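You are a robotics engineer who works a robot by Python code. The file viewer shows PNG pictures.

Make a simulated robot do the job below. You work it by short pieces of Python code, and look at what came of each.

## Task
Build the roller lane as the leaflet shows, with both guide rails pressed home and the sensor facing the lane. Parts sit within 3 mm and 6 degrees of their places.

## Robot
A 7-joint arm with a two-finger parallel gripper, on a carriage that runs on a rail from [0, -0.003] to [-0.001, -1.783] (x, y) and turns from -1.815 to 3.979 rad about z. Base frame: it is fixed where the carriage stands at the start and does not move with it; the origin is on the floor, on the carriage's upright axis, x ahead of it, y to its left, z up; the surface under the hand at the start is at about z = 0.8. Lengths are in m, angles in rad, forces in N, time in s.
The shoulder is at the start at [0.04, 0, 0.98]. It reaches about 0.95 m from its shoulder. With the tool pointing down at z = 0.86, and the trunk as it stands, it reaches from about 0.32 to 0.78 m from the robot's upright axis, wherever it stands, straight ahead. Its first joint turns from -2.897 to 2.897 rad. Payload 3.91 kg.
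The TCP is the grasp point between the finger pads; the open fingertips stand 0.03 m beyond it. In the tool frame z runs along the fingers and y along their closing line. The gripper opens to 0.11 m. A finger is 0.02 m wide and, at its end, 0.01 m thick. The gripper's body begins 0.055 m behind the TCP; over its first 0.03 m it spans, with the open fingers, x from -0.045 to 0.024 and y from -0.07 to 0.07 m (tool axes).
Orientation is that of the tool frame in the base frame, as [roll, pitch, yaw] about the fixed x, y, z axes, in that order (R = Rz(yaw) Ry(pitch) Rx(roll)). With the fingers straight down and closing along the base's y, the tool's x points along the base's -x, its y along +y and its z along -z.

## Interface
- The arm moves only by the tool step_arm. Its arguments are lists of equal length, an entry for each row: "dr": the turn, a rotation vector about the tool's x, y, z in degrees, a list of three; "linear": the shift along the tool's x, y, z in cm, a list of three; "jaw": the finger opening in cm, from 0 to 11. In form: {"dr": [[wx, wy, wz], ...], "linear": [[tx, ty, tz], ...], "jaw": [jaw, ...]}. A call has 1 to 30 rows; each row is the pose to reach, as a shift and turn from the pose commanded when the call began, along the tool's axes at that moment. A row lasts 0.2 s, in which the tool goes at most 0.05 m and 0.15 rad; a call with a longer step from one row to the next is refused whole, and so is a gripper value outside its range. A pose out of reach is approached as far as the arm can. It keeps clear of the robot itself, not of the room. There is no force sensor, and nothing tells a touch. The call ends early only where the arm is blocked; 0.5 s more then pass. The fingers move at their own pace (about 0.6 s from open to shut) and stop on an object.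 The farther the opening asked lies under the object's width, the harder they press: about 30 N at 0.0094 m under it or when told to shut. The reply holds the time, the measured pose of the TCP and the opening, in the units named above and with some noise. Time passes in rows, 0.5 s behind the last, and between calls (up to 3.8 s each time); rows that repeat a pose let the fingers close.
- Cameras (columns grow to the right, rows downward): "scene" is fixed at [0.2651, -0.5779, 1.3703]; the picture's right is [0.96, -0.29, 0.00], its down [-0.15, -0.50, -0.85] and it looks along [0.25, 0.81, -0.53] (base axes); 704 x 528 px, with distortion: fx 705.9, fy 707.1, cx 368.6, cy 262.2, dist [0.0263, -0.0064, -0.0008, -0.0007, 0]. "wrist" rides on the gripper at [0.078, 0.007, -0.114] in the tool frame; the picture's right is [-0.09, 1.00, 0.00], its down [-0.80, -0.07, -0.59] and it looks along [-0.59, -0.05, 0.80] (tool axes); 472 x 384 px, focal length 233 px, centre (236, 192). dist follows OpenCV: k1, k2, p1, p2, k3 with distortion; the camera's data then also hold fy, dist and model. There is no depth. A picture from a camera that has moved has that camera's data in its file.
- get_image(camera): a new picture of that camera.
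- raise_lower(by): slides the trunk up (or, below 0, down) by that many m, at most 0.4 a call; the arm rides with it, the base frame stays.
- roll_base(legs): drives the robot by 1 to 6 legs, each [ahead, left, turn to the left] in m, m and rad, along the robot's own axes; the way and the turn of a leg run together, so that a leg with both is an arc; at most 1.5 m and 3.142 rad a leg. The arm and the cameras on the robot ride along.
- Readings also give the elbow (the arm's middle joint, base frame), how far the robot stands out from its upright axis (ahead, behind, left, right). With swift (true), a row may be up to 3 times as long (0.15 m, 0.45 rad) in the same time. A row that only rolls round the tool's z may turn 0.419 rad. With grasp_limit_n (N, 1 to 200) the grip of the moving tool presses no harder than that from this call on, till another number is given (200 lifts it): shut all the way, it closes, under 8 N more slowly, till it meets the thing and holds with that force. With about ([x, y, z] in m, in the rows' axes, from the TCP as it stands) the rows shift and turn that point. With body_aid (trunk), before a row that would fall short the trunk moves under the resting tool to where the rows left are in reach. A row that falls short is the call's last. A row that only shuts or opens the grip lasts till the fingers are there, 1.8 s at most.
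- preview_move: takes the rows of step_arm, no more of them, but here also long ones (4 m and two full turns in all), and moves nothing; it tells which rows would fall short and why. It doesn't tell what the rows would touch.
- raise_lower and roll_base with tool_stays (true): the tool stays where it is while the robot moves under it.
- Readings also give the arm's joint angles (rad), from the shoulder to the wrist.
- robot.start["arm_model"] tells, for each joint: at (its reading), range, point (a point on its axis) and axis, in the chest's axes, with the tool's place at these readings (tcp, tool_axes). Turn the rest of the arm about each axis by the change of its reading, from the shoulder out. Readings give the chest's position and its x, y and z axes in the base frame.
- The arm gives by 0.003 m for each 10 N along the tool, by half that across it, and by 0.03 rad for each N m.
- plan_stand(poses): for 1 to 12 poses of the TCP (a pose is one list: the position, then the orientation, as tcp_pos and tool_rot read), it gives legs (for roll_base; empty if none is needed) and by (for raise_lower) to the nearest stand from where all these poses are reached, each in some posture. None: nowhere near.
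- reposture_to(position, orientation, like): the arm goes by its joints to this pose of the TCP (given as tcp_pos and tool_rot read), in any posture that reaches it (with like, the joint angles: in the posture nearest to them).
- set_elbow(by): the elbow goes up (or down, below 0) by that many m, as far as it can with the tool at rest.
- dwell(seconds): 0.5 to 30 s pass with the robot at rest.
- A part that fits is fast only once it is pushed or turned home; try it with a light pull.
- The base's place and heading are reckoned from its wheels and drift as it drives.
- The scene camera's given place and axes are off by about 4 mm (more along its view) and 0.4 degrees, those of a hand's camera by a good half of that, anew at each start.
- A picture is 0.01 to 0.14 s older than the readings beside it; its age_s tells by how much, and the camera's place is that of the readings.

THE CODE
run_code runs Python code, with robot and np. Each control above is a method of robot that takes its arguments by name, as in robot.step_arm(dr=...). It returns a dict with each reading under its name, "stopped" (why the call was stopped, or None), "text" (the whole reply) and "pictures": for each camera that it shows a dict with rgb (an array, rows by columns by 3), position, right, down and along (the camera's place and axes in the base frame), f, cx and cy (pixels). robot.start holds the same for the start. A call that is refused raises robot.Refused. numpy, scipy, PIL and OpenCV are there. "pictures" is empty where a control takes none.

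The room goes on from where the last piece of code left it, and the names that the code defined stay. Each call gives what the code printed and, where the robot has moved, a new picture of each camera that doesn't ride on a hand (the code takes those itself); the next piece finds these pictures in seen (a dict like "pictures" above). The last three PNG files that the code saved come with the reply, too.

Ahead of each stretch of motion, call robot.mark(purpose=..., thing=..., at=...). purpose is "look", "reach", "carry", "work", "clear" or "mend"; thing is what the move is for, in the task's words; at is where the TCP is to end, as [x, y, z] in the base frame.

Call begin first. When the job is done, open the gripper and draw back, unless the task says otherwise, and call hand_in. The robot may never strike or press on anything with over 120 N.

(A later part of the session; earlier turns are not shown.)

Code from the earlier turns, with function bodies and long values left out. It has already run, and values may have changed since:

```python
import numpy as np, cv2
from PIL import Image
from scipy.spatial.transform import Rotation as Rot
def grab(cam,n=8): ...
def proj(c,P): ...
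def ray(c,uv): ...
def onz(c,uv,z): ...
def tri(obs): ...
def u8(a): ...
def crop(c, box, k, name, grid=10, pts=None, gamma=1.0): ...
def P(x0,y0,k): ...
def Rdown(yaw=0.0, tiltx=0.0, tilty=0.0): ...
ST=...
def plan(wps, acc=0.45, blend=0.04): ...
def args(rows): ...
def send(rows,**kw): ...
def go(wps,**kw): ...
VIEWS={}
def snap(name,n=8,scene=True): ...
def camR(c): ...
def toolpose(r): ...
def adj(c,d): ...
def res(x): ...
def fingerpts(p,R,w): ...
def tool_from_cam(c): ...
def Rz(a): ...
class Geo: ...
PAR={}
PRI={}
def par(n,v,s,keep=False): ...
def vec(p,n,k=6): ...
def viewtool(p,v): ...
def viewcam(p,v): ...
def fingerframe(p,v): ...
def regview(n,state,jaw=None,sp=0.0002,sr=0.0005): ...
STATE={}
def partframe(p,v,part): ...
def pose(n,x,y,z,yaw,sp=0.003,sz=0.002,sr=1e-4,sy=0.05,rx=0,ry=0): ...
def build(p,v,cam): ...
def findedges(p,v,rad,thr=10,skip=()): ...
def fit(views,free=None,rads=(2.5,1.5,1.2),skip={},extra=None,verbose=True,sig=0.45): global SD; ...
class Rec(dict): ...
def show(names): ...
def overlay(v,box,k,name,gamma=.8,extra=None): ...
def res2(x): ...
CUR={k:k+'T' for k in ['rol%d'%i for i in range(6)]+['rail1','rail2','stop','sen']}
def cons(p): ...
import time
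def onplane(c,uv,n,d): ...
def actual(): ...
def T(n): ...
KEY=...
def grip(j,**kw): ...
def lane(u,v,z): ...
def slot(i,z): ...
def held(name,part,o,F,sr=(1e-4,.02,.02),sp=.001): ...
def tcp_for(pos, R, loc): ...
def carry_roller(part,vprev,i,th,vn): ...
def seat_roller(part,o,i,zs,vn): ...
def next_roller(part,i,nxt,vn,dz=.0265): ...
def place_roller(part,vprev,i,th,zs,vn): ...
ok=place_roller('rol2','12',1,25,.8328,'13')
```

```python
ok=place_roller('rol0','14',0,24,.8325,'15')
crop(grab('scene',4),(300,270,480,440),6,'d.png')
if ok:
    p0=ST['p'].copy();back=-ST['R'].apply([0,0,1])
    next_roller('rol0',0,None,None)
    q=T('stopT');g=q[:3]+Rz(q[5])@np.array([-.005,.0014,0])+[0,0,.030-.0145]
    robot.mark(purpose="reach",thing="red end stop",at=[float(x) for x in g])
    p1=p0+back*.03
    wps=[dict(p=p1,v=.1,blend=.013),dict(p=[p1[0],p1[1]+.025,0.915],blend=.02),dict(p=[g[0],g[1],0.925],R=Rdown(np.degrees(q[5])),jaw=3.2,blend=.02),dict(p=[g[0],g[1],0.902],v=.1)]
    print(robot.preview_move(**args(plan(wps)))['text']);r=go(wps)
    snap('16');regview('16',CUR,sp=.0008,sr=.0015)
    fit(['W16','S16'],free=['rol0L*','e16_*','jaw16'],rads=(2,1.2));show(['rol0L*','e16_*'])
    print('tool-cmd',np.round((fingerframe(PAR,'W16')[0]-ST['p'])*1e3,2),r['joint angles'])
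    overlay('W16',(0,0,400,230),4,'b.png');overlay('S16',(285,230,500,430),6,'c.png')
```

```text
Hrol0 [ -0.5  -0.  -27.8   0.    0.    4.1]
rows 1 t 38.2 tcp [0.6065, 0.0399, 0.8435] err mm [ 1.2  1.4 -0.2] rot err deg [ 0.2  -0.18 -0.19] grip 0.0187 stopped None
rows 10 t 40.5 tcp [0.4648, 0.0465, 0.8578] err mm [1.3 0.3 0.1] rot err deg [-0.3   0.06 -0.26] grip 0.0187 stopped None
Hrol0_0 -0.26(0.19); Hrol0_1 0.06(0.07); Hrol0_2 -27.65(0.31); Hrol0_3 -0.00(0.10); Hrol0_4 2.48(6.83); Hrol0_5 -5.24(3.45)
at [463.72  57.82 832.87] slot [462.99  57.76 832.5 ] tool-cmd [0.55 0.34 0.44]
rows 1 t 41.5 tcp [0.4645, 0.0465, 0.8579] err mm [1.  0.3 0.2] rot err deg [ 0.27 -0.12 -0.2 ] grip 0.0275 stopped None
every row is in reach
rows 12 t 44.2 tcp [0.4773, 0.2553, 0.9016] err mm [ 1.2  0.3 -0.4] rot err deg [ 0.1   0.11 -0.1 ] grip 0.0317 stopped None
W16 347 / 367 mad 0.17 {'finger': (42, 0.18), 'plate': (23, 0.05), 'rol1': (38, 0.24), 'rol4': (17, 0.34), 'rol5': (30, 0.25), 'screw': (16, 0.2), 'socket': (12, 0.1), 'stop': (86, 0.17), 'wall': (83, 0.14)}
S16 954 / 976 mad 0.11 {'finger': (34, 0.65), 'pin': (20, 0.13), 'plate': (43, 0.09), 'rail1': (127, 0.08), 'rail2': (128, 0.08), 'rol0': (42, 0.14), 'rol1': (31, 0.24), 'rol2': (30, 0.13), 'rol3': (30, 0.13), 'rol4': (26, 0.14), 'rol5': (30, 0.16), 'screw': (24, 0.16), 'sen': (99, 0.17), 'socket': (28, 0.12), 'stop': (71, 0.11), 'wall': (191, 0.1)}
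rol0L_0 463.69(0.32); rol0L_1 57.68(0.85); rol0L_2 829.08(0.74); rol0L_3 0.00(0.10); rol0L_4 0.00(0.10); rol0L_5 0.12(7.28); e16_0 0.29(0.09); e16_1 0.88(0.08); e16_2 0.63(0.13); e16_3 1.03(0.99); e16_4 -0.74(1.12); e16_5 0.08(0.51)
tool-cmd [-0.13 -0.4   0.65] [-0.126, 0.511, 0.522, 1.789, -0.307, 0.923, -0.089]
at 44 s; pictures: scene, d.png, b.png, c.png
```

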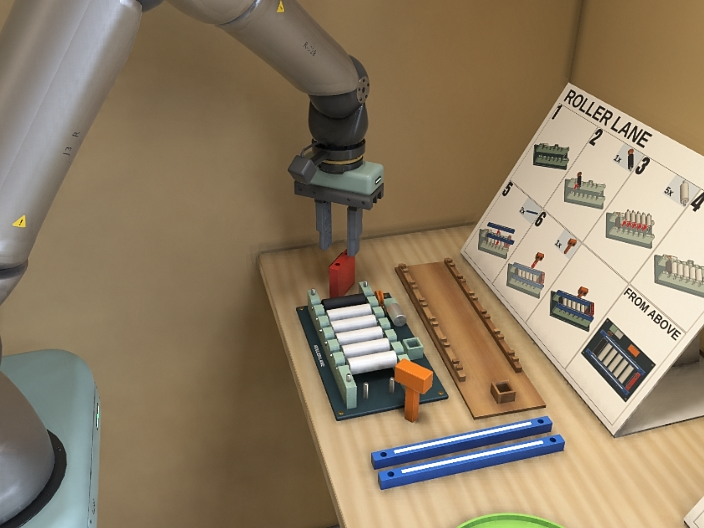

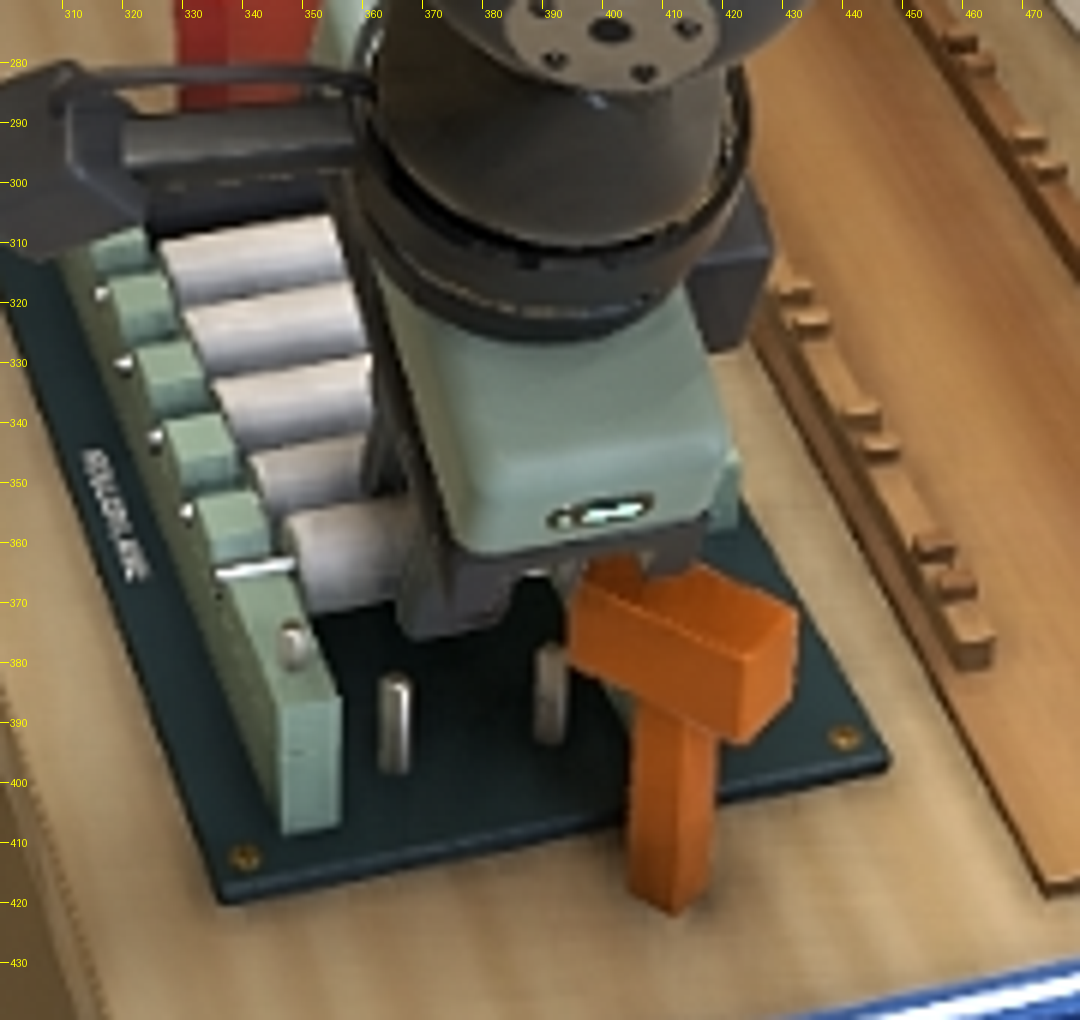

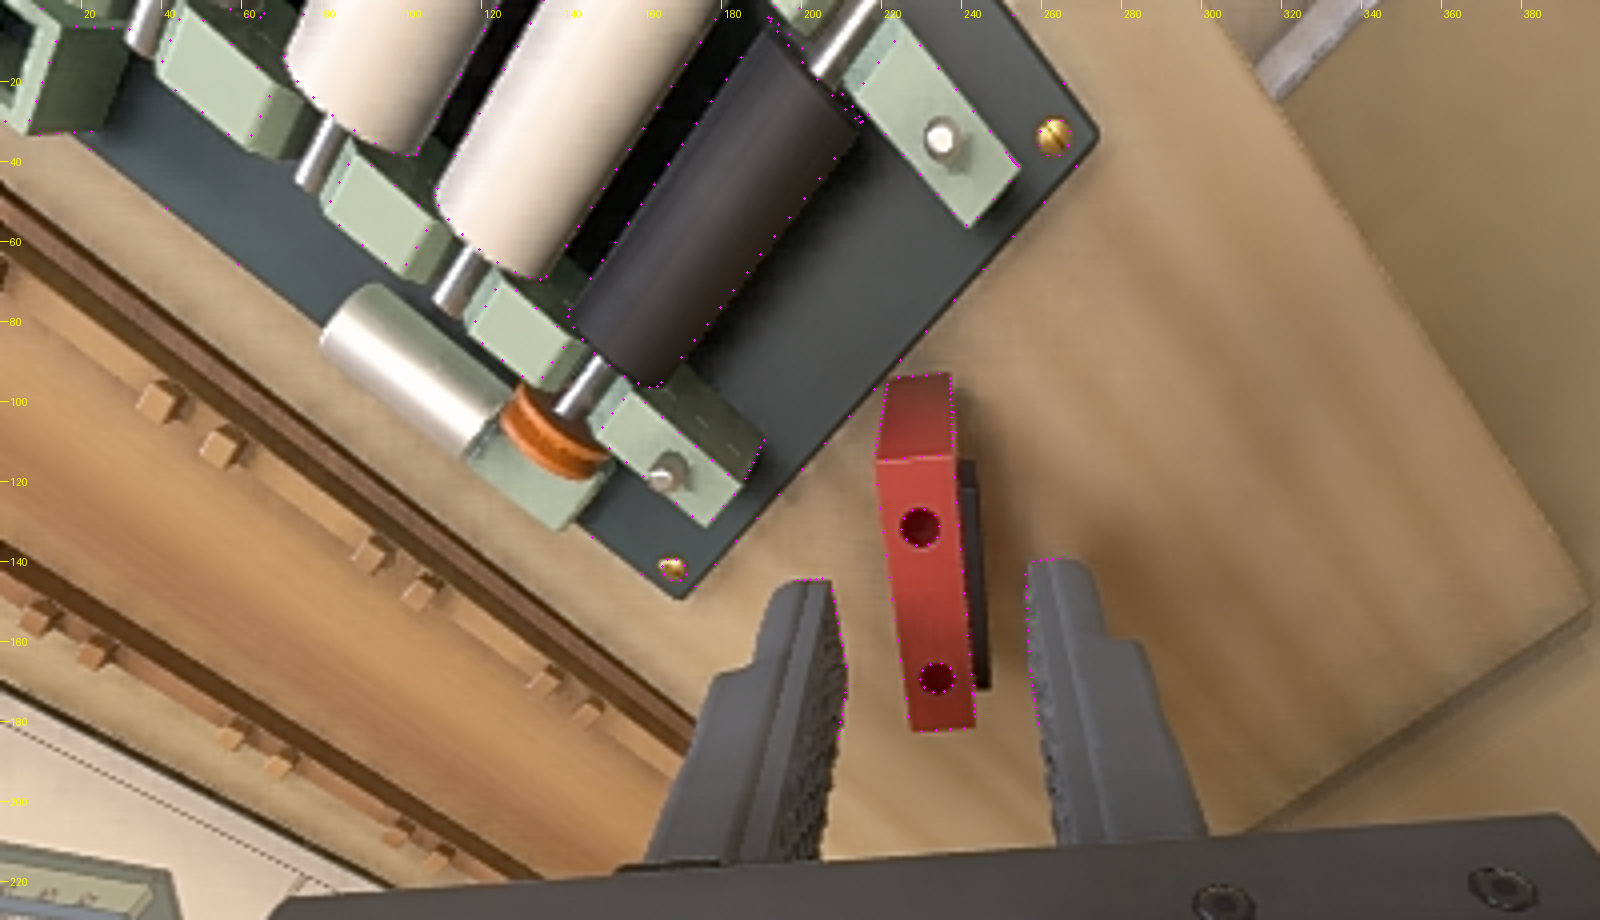

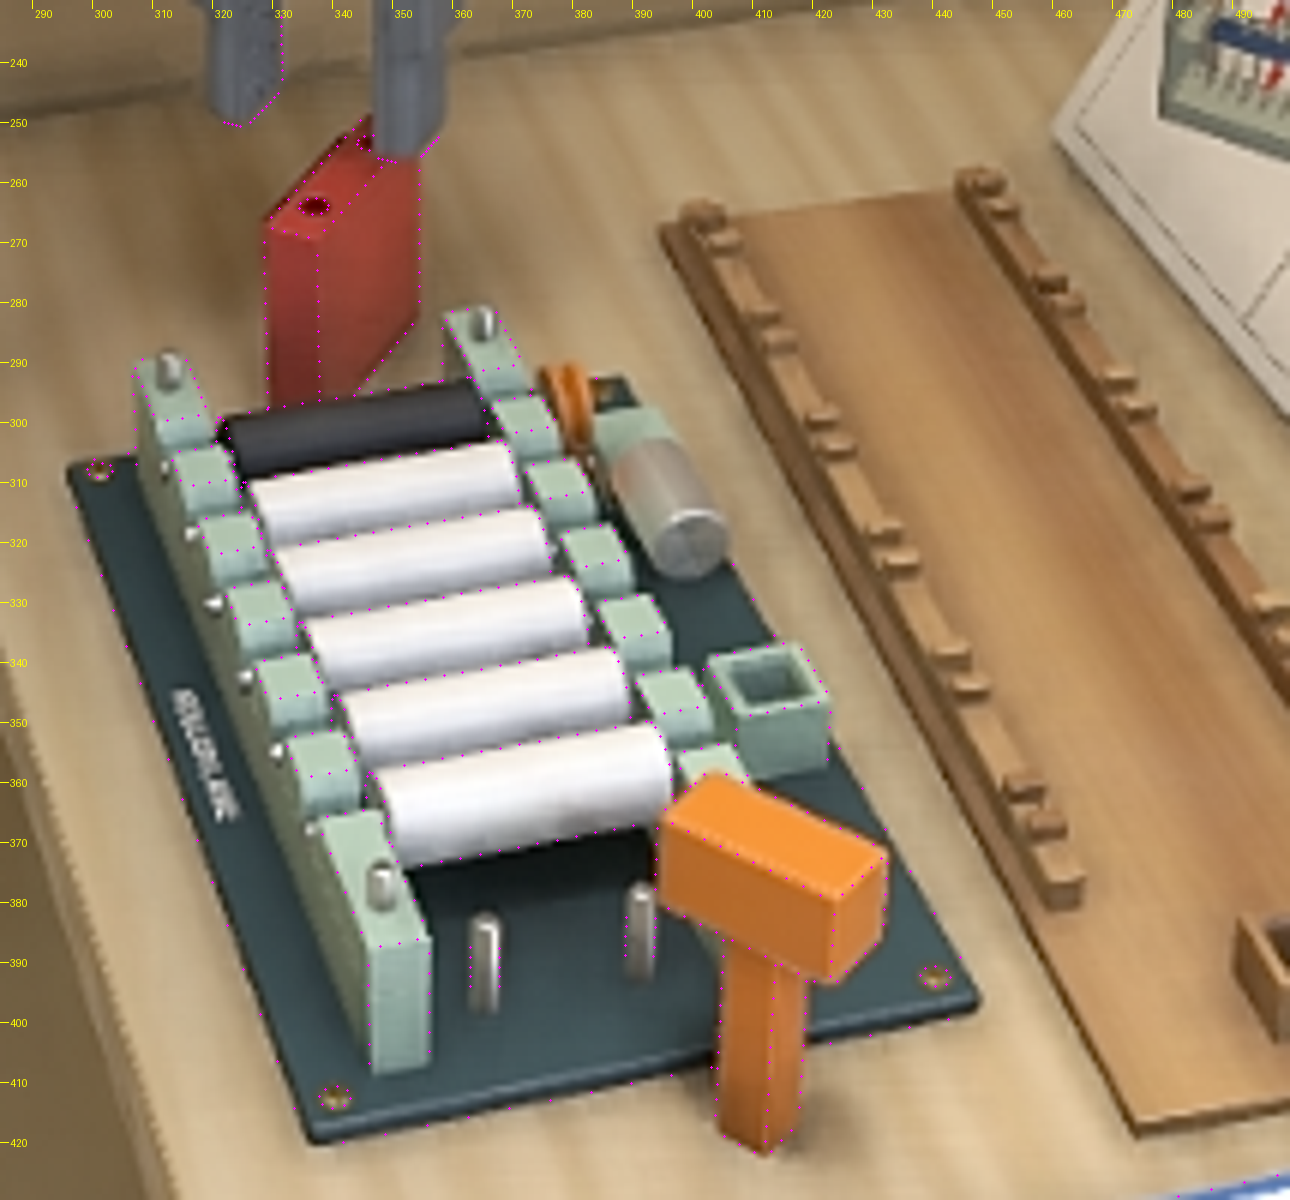

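```python
t=time.time()
fit(['W0','W1','W2','W3','W4','W6','W11','W13','W15','W16','S0','S1','S3','S16'],extra=cons,rads=(1.2,1.0),verbose=False);print(time.time()-t)
show(KEY+['tl','tw','th','thr','spr','nl','nw','nh','nq','nH','noy','al','aw','ah','ahr'])
def report():
  for n in STATE:
    o,F=fingerframe(PAR,'W'+n);c=VIEWS['W'+n]
    if 'cmd' in c: print(n,'fit-read',np.round((o-c['read']['tcp_pos'])*1e3,1),'fit-cmd',np.round((o-c['cmd'][0])*1e3,1), np.round((Rot.from_matrix(F)*c['cmd'][1].inv()).as_rotvec(degrees=True),2))
report()
for k in ['rail1','rail2','stop','sen']: print(k,np.round(T(k+'T')*1e3,1))
q=T('stopT');a=P(100,20,5);a16=P(0,0,4)
for obs in ([('W3',a(1095,578)),('W4',a(1148,655)),('W16',a16(975,461))],[('W3',a(1120,622)),('W4',a(1190,712)),('W16',a16(978,489))],[('W3',a(1328,778)),('W16',a16(991,688))]):
    p,e=tri([(viewcam(PAR,v),uv) for v,uv in obs]);print(np.round(Rz(q[5]).T@(p-q[:3])*1e3,1),e)
overlay('W15',(60,60,300,230),6,'a.png')
```

```text
161.23488426208496
dw0 2.54(0.30); ft0 0.22(0.29); dw1 1.28(0.32); ft1 -0.29(0.28); dw2 0.46(0.39); ft2 -0.11(0.32); dw3 -4.42(0.67); ft3 0.33(0.90); dw4 -0.59(0.79); ft4 0.06(0.99); dw5 0.49(0.83); ft5 -0.27(0.86); wf -0.64(0.71); zt 801.10(0.34); zp 805.53(0.35); zw 838.32(0.33); lx 463.22(0.28); ly 115.74(0.28); lyaw -0.92(1.00); wc 36.84(0.05); wt 5.99(0.01); wl 103.67(0.13); s0 -57.86(0.09); pitch 25.94(0.03); pinv 91.74(0.13); spu 15.93(0.04); spv -90.71(0.13); spr 2.92(0.03); ku 63.82(0.11); kv -30.02(0.08); ko 10.47(0.04); kz 824.37(0.34); rr 9.99(0.02); rrd 9.73(0.05); rh 29.17(0.04); al 103.54(0.14); aw 6.02(0.03); ah 13.28(0.06); ahr 3.26(0.04); tl 28.68(0.08); tw 6.86(0.02); th 55.19(0.14); thr 3.49(0.04); nl 19.42(0.07); nw 8.86(0.06); nh 20.31(0.16); nq 5.73(0.03); nH 72.30(0.19); noy 0.06(0.10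); fj 0.47(0.07); fw 9.78(0.06); fz 29.92(0.23); fth 10.00(1.00)
1 fit-read [ 0.1 -0.7 -0.4] fit-cmd [ 0.1  0.  -0.5] [-0.03  0.16 -0.03]
2 fit-read [-1.6  0.1 -0. ] fit-cmd [-0.8 -0.7  0.3] [0.06 0.14 0.05]
3 fit-read [-1.1 -1.4 -0.4] fit-cmd [0.8 0.4 0.8] [ 0.07 -0.    0.03]
4 fit-read [-0.7 -0.7 -0.1] fit-cmd [1.  0.3 0.8] [0.07 0.05 0.03]
5 fit-read [-0.8 -2.  -0.2] fit-cmd [ 0.3  0.2 -0.1] [-0.2  -0.02  0.13]
6 fit-read [-1.8 -1.4 -0.1] fit-cmd [0.  0.7 0.3] [0.2  0.05 0.41]
7 fit-read [ 0.4  0.1 -0.5] fit-cmd [-0.6  0.   0.7] [ 0.17 -0.03  0.22]
8 fit-read [-0.7 -1.2  0.9] fit-cmd [-0.5 -0.1  0.3] [0.19 0.41 0.17]
9 fit-read [-1.2 -0.8  0.4] fit-cmd [-0.2  0.2  0.1] [-0.11  0.18  0.14]
10 fit-read [-1.1 -1.2  0.4] fit-cmd [-0.1  0.2  1.3] [0.2  0.03 0.23]
11 fit-read [-1.2 -0.9 -0.5] fit-cmd [-0.  -0.2  0.7] [0.01 0.09 0.16]
12 fit-read [-0.5 -0.9  0.3] fit-cmd [ 0.2 -0.1  0.1] [0.04 0.1  0.13]
13 fit-read [-2.1  0.5  0.9] fit-cmd [-0.2 -0.1  0.4] [-0.07  0.1   0.08]
14 fit-read [-0.9 -1.6  1.6] fit-cmd [ 0.4 -0.2  1.5] [ 0.2  -0.   -0.24]
15 fit-read [-0.7 -0.   0.7] fit-cmd [0.6 0.2 0.8] [-0.15  0.2  -0.18]
16 fit-read [-1.2 -1.   1.2] fit-cmd [-0.1 -0.7  0.8] [-0.04  0.26 -0.06]
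rail1 [529.5 -73.2 814.2   0.   -0.  -10.4]
rail2 [ 528.5 -101.5  814.2    0.    -0.   -18.3]
stop [480.5 257.7 856.1  -0.   -0.  871.2]
sen [ 489.2  -16.6  873.4    0.    -0.  -935.6]
[-21.6  10.7 -16.3] [array([-0.22, -0.21]), array([0.29, 0.14]), array([-0.08,  0.04])]
[-21.4  10.6  -2.7] [array([ 0.85, -0.21]), array([-0.25,  0.08]), array([-0.46, -0.3 ])]
[20.7 10.6 -2.4] [array([ 0.08, -0.02]), array([-0.05, -0.03])]
at 44 s; pictures: a.png
```

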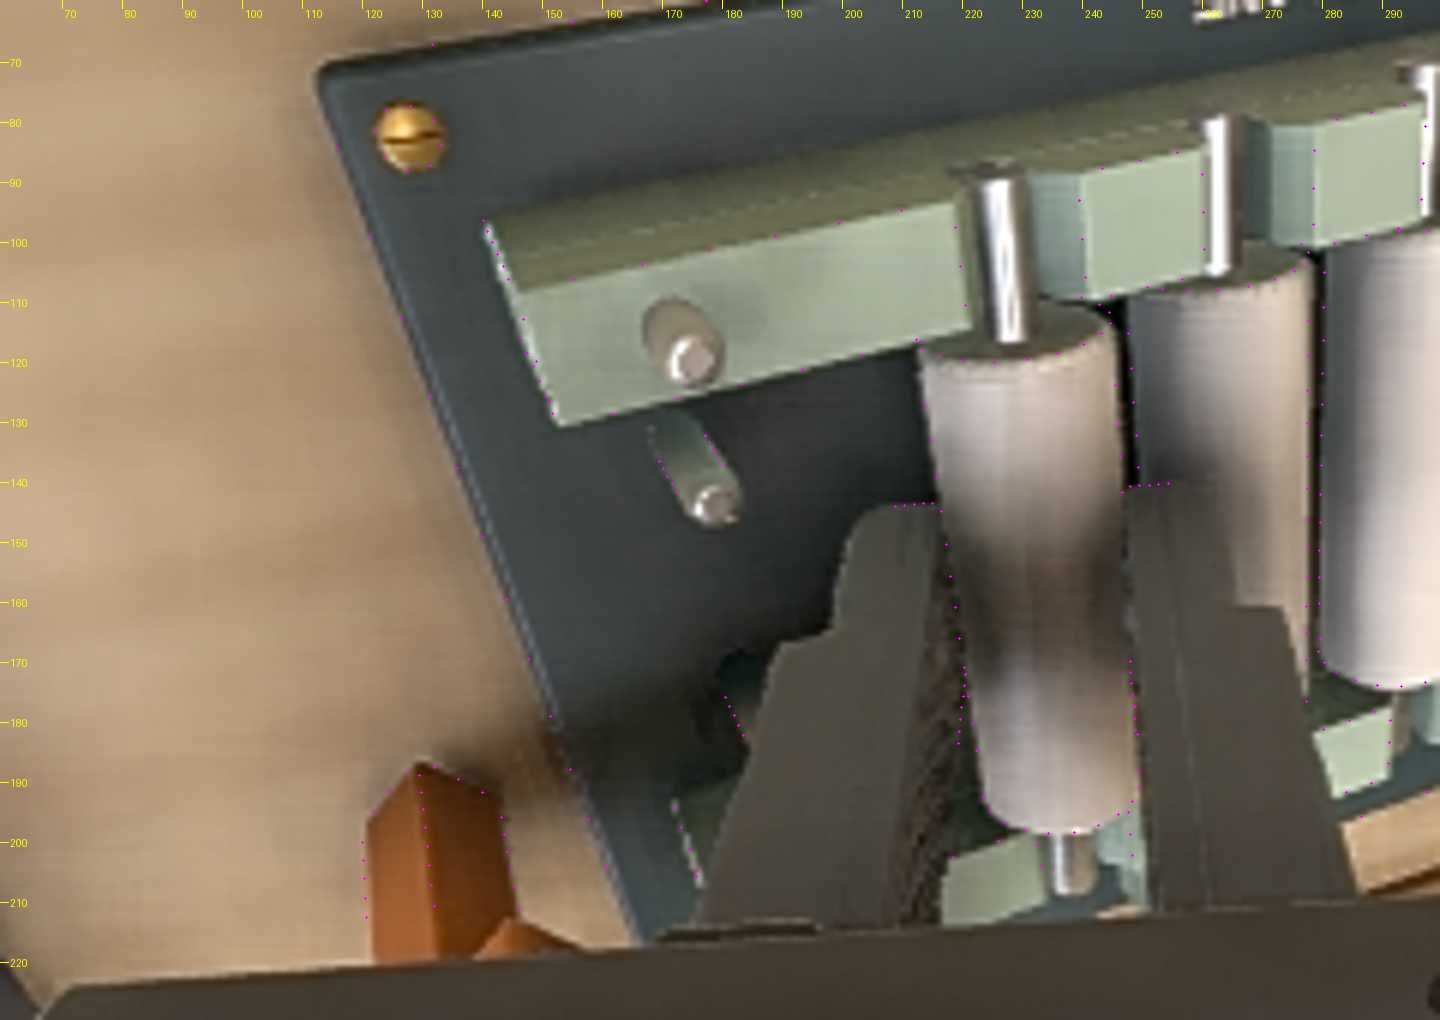

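```python
ST['p']=ST['p']+np.array([0,0,.0005])
src=open('fit.py').read().replace("G.box(-l+.004,l-.004,w,w+.003,-.02,-.002)","G.box(-.021,.021,w,w+.0038,-.0165,-.0025)");open('fit.py','w').write(src);exec(src)
q=T('stopT');g=q[:3]+Rz(q[5])@np.array([-.005,.0019,0])+[0,0,.030-.015]
go([dict(p=g+[0,.0003,0],R=Rdown(np.degrees(q[5])),jaw=2.9,v=.08)])
snap('17',n=4);regview('17',CUR,sp=.0008,sr=.0015)
fit(['W17'],free=['e17_*','jaw17'],rads=(2,1.2),verbose=False)
o,F=fingerframe(PAR,'W17');print(np.round((o-g)*1e3,2))
held('Hstop','stop',o,Rot.from_matrix(F),sr=(.02,.02,.02),sp=.001)
loc=T('Hstop')[:3];R=Rdown(np.degrees(PAR['lyaw']))
end=tcp_for(lane(0,PAR['spv'],PAR['zp']+PAR['th']),R,loc)
robot.mark(purpose="carry",thing="red end stop",at=[float(x) for x in end])
grip(0.6)
r=go([dict(p=[g[0],g[1],.945],v=.15,blend=.02),dict(p=[end[0],end[1],.940],R=R,blend=.015),dict(p=end+[0,0,.036],v=.08)])
snap('18');regview('18',CUR,sp=.0008,sr=.0015)
fit(['W18','S18'],free=['Hstop*','e18_*','jaw18'],rads=(3,2,1.2));show(['Hstop*','e18_*','jaw18'])
o,Rr=partframe(PAR,'W18','stop')
for s_ in(-1,1): print('hole',np.round((o+Rr@[s_*PAR['spu'],0,-PAR['th']])*1e3,2),'pin',np.round(lane(s_*PAR['spu'],PAR['spv'],.8275)*1e3,2))
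print(np.round(Rot.from_matrix(Rr).as_rotvec(degrees=True),2))
overlay('W18',(120,40,360,230),6,'a.png');overlay('S18',(310,280,460,430),8,'b.png')
```

```text
rows 3 t 45.4 tcp [0.4768, 0.2557, 0.8709] err mm [ 0.9  0.3 -0.2] rot err deg [-0.   -0.27 -0.15] grip 0.0287 stopped None
[-0.26  0.05  0.05]
Hstop [  5.1  -2.1 -15.1   0.    0.    1.4]
rows 1 t 46.0 tcp [0.4768, 0.2557, 0.8709] err mm [ 0.9  0.3 -0.2] rot err deg [-0.   -0.27 -0.15] grip 0.0168 stopped None
rows 12 t 48.8 tcp [0.4582, 0.0281, 0.9122] err mm [0.2 1.  0.4] rot err deg [ 0.21 -0.06 -0.1 ] grip 0.0168 stopped None
W18 818 / 847 mad 0.18 {'finger': (13, 0.18), 'plate': (38, 0.12), 'rail1': (81, 0.08), 'rail2': (83, 0.1), 'rol0': (33, 0.38), 'rol1': (38, 0.24), 'rol2': (43, 0.37), 'rol3': (43, 0.2), 'rol4': (43, 0.17), 'rol5': (46, 0.2), 'screw': (18, 0.26), 'sen': (63, 0.29), 'socket': (24, 0.16), 'stop': (81, 0.3), 'wall': (171, 0.13)}
S18 762 / 771 mad 0.12 {'finger': (13, 0.54), 'pin': (20, 0.13), 'plate': (41, 0.09), 'rail1': (127, 0.08), 'rail2': (128, 0.08), 'rol0': (12, 0.33), 'rol1': (23, 0.17), 'rol2': (15, 0.23), 'rol3': (15, 0.24), 'rol4': (16, 0.16), 'rol5': (20, 0.18), 'screw': (24, 0.21), 'sen': (99, 0.16), 'socket': (21, 0.15), 'stop': (76, 0.21), 'wall': (112, 0.14)}
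Hstop_0 5.16(0.10); Hstop_1 -1.61(0.07); Hstop_2 -15.02(0.15); Hstop_3 -7.50(3.01); Hstop_4 3.09(3.43); Hstop_5 -7.72(3.17); e18_0 -1.74(0.07); e18_1 -0.11(0.07); e18_2 -0.15(0.05); e18_3 -0.39(0.46); e18_4 -0.25(0.80); e18_5 -0.39(0.29); jaw18 16.69(0.24)
hole [447.47  25.68 841.85] pin [447.21  25.04 827.5 ]
hole [479.33  25.36 841.7 ] pin [479.06  25.01 827.5 ]
[-0.26  0.27 -0.58]
at 49 s; pictures: scene, a.png, b.png
```

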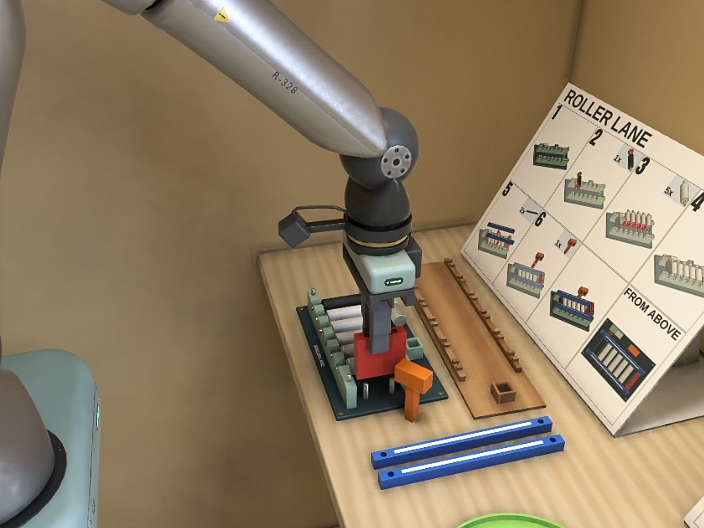

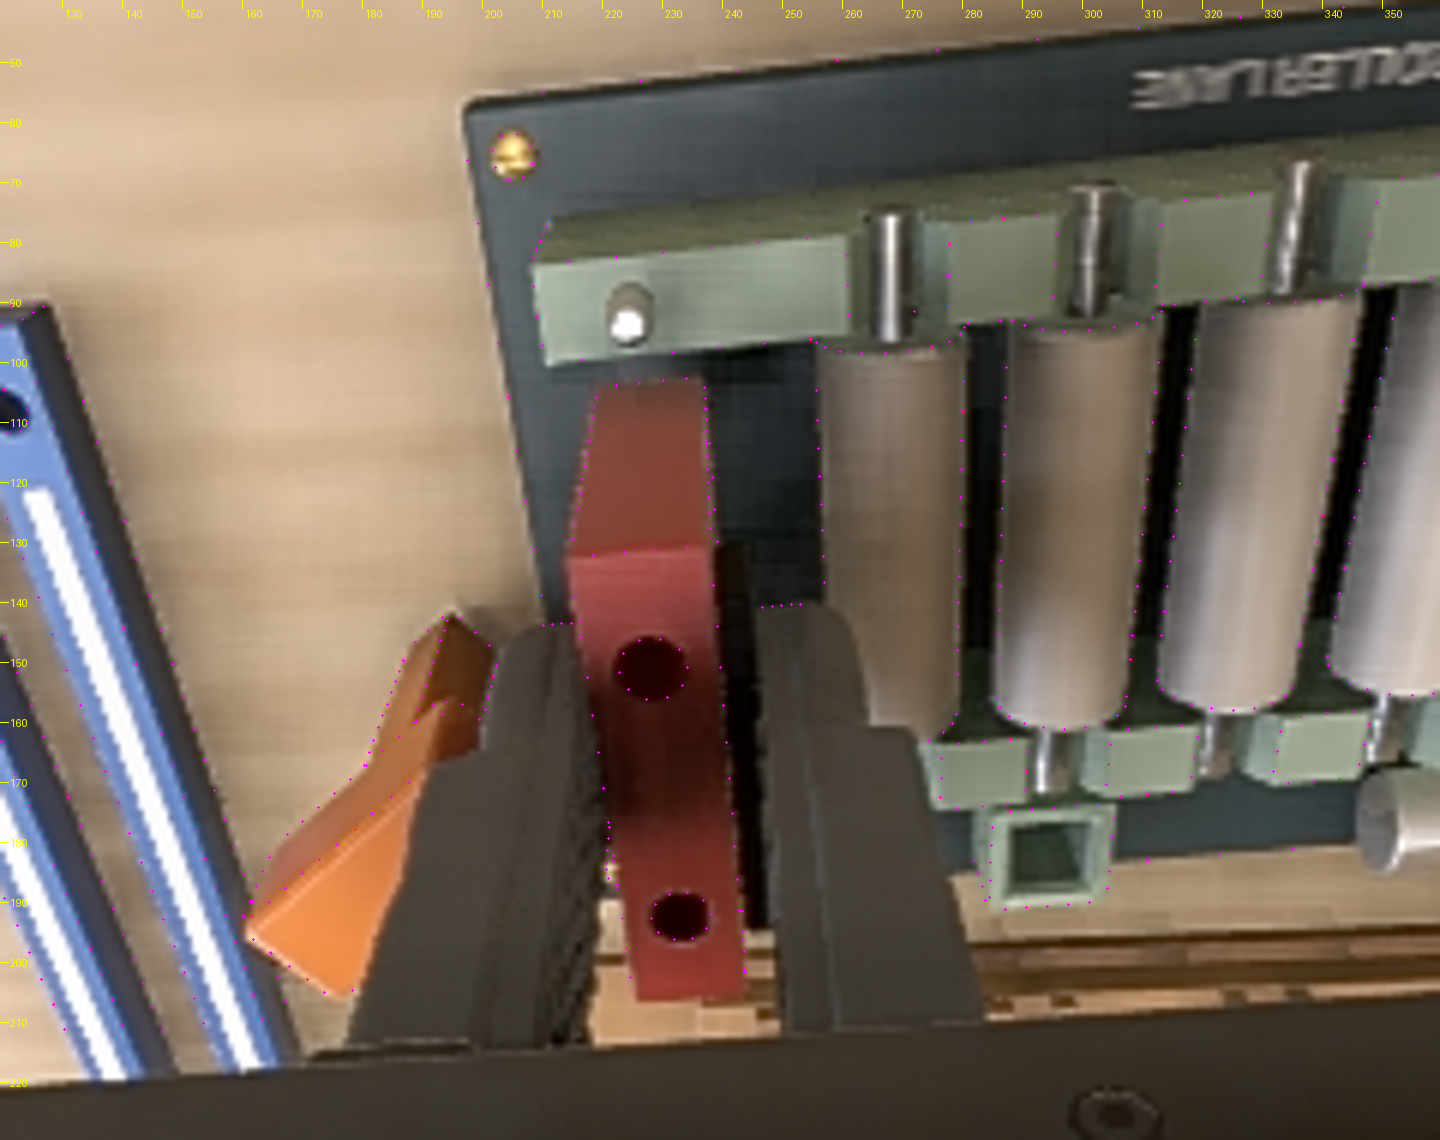

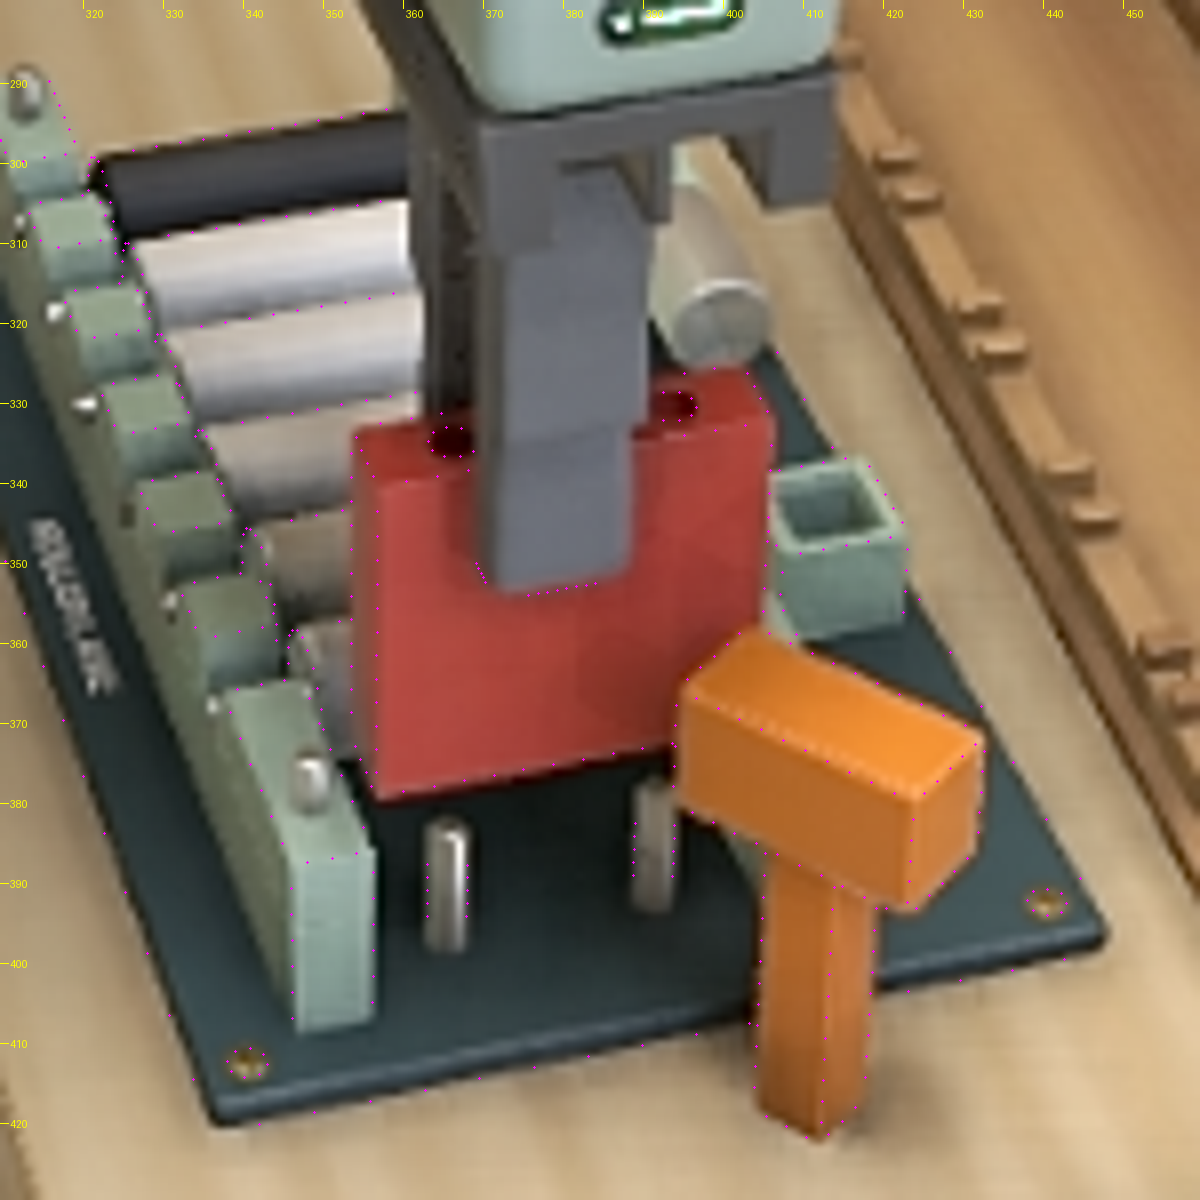

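```python
p0=ST['p']+[-.00025,-.00045,0]
r=go([dict(p=p0-[0,0,.010],R=Rdown(np.degrees(PAR['lyaw'])+.3),v=.04,blend=0),dict(p=p0-[0,0,.0363+.0015],v=.03)])
snap('19');regview('19',CUR,sp=.0008,sr=.0015)
H18=T('Hstop').copy()
fit(['W19','S19'],free=['Hstop*','e19_*','jaw19'],rads=(3,2,1.2));show(['Hstop*','e19_*','jaw19'])
o,Rr=partframe(PAR,'W19','stop')
print('bottom',np.round((o+Rr@[0,0,-PAR['th']])*1e3,2),'want',np.round(lane(0,PAR['spv'],PAR['zp'])*1e3,2),np.round(Rot.from_matrix(Rr).as_rotvec(degrees=True),2),'tool-cmd',np.round((fingerframe(PAR,'W19')[0]-ST['p'])*1e3,2))
overlay('W19',(120,40,360,230),6,'a.png');overlay('S19',(310,280,460,430),8,'b.png')
```

```text
rows 7 t 50.5 tcp [0.4584, 0.026, 0.8766] err mm [ 0.6 -0.7  2.6] rot err deg [ 0.26 -0.11  0.13] grip 0.0168 stopped None
W19 677 / 703 mad 0.17 {'finger': (9, 0.16), 'plate': (23, 0.09), 'rail1': (68, 0.12), 'rail2': (70, 0.14), 'rol0': (32, 0.38), 'rol1': (28, 0.13), 'rol2': (42, 0.38), 'rol3': (42, 0.18), 'rol4': (42, 0.14), 'rol5': (43, 0.15), 'screw': (17, 0.22), 'sen': (39, 0.32), 'socket': (6, 0.15), 'stop': (69, 0.32), 'wall': (147, 0.13)}
S19 725 / 732 mad 0.12 {'finger': (13, 0.37), 'plate': (38, 0.08), 'rail1': (127, 0.08), 'rail2': (128, 0.08), 'rol0': (18, 0.29), 'rol1': (18, 0.27), 'rol2': (16, 0.22), 'rol3': (14, 0.28), 'rol4': (15, 0.14), 'rol5': (17, 0.2), 'screw': (24, 0.19), 'sen': (99, 0.19), 'socket': (15, 0.25), 'stop': (66, 0.14), 'wall': (117, 0.13)}
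Hstop_0 5.11(0.10); Hstop_1 -1.68(0.07); Hstop_2 -15.05(0.14); Hstop_3 -6.07(3.35); Hstop_4 1.95(4.24); Hstop_5 -6.77(3.24); e19_0 -0.79(0.05); e19_1 -0.56(0.05); e19_2 1.22(0.04); e19_3 -1.22(0.41); e19_4 0.03(0.83); e19_5 -0.55(0.31); jaw19 16.62(0.23)
bottom [463.2   24.71 806.8 ] want [463.13  25.03 805.53] [-0.15  0.16 -0.01] tool-cmd [ 0.48 -0.22  3.07]
at 51 s; pictures: scene, a.png, b.png
```

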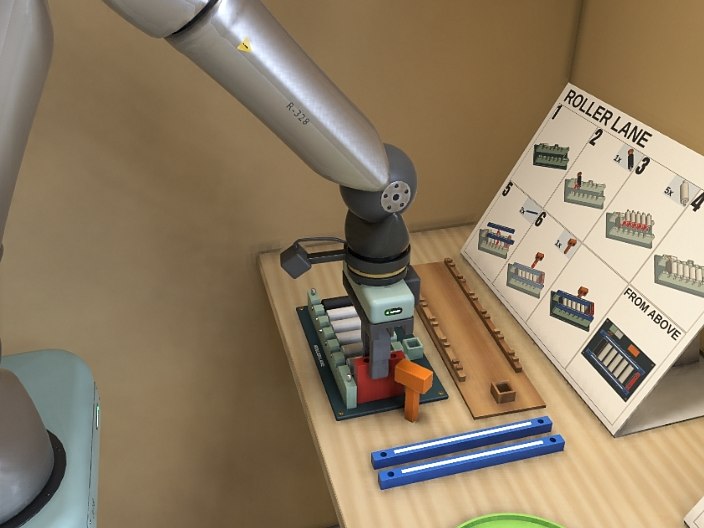

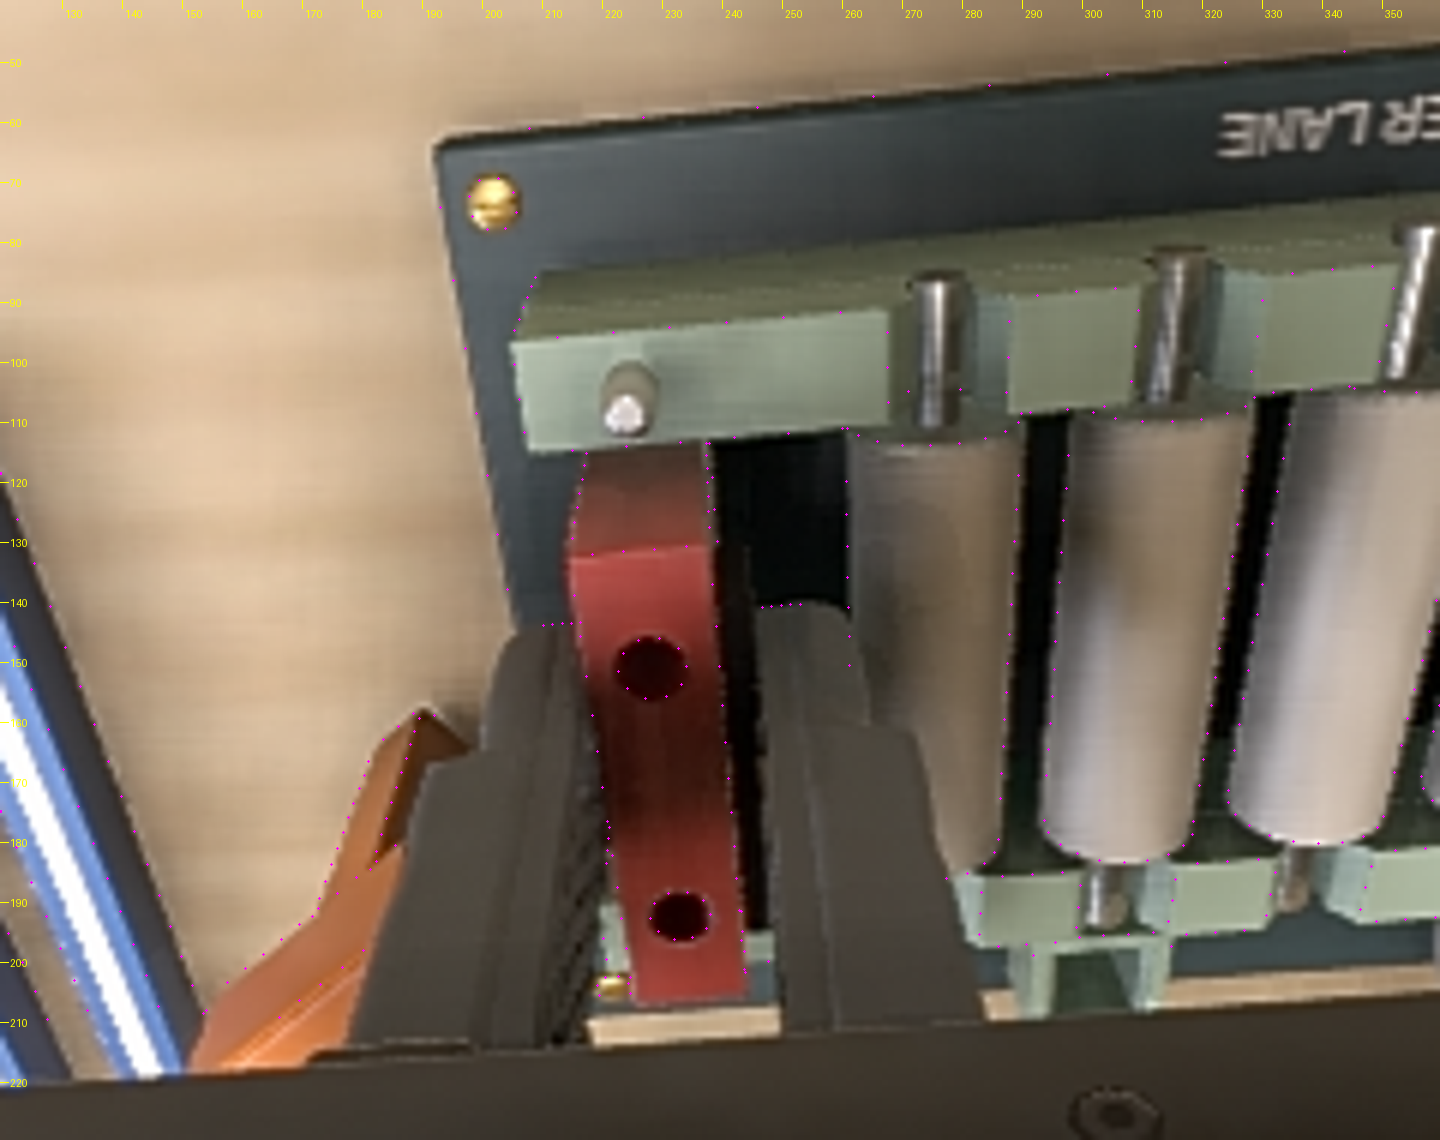

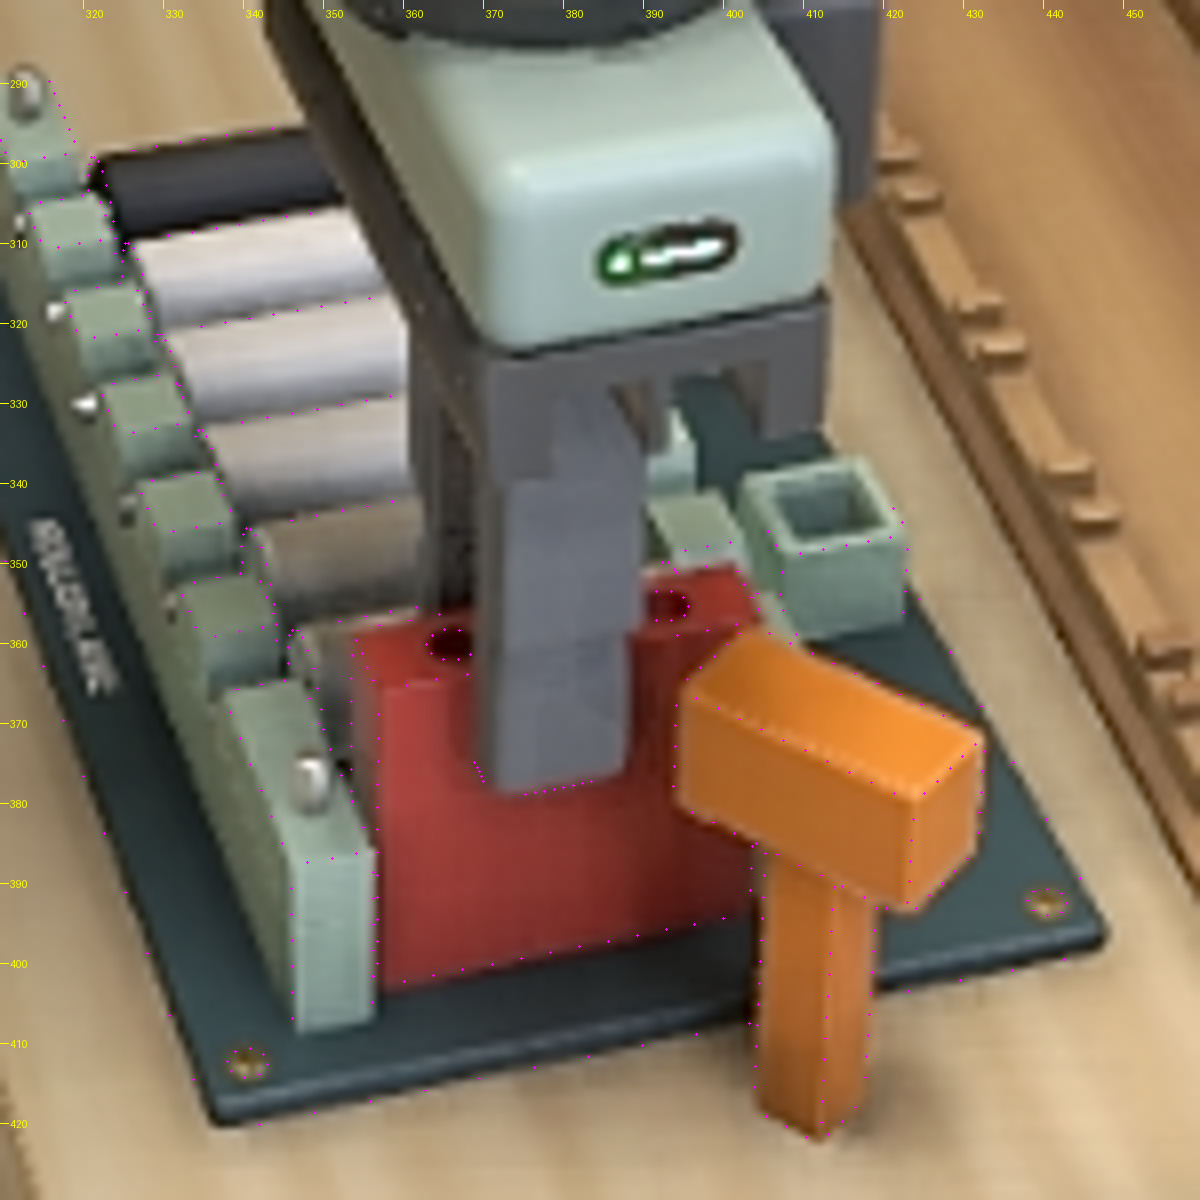

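```python
robot.mark(purpose="work",thing="red end stop",at=[float(x) for x in ST['p']+[0,0,.002]])
r=go([dict(p=ST['p']-[0,0,.0045],v=.02)])
snap('20');regview('20',CUR,sp=.0008,sr=.0015)
fit(['W20','S20'],free=['Hstop*','e20_*','jaw20'],rads=(3,2,1.2),verbose=False);show(['Hstop*','e20_*','jaw20'])
o,Rr=partframe(PAR,'W20','stop')
print('bottom',np.round((o+Rr@[0,0,-PAR['th']])*1e3,2),np.round(Rot.from_matrix(Rr).as_rotvec(degrees=True),2),'tool-cmd',np.round((fingerframe(PAR,'W20')[0]-ST['p'])*1e3,2))
overlay('S20',(330,340,430,420),12,'b.png')
```

```text
rows 2 t 51.1 tcp [0.4584, 0.026, 0.8765] err mm [ 0.6 -0.7  7. ] rot err deg [ 0.15 -0.23  0.13] grip 0.0168 stopped None
Hstop_0 5.14(0.10); Hstop_1 -1.67(0.07); Hstop_2 -15.11(0.15); Hstop_3 -6.06(3.35); Hstop_4 2.01(4.31); Hstop_5 -5.42(3.34); e20_0 -0.81(0.05); e20_1 -0.54(0.05); e20_2 1.22(0.04); e20_3 -0.97(0.41); e20_4 -0.00(0.82); e20_5 -0.44(0.31); jaw20 16.57(0.24)
bottom [463.28  24.72 806.71] [-0.18  0.11  0.07] tool-cmd [ 0.46 -0.18  7.54]
at 51 s; pictures: scene, b.png
```

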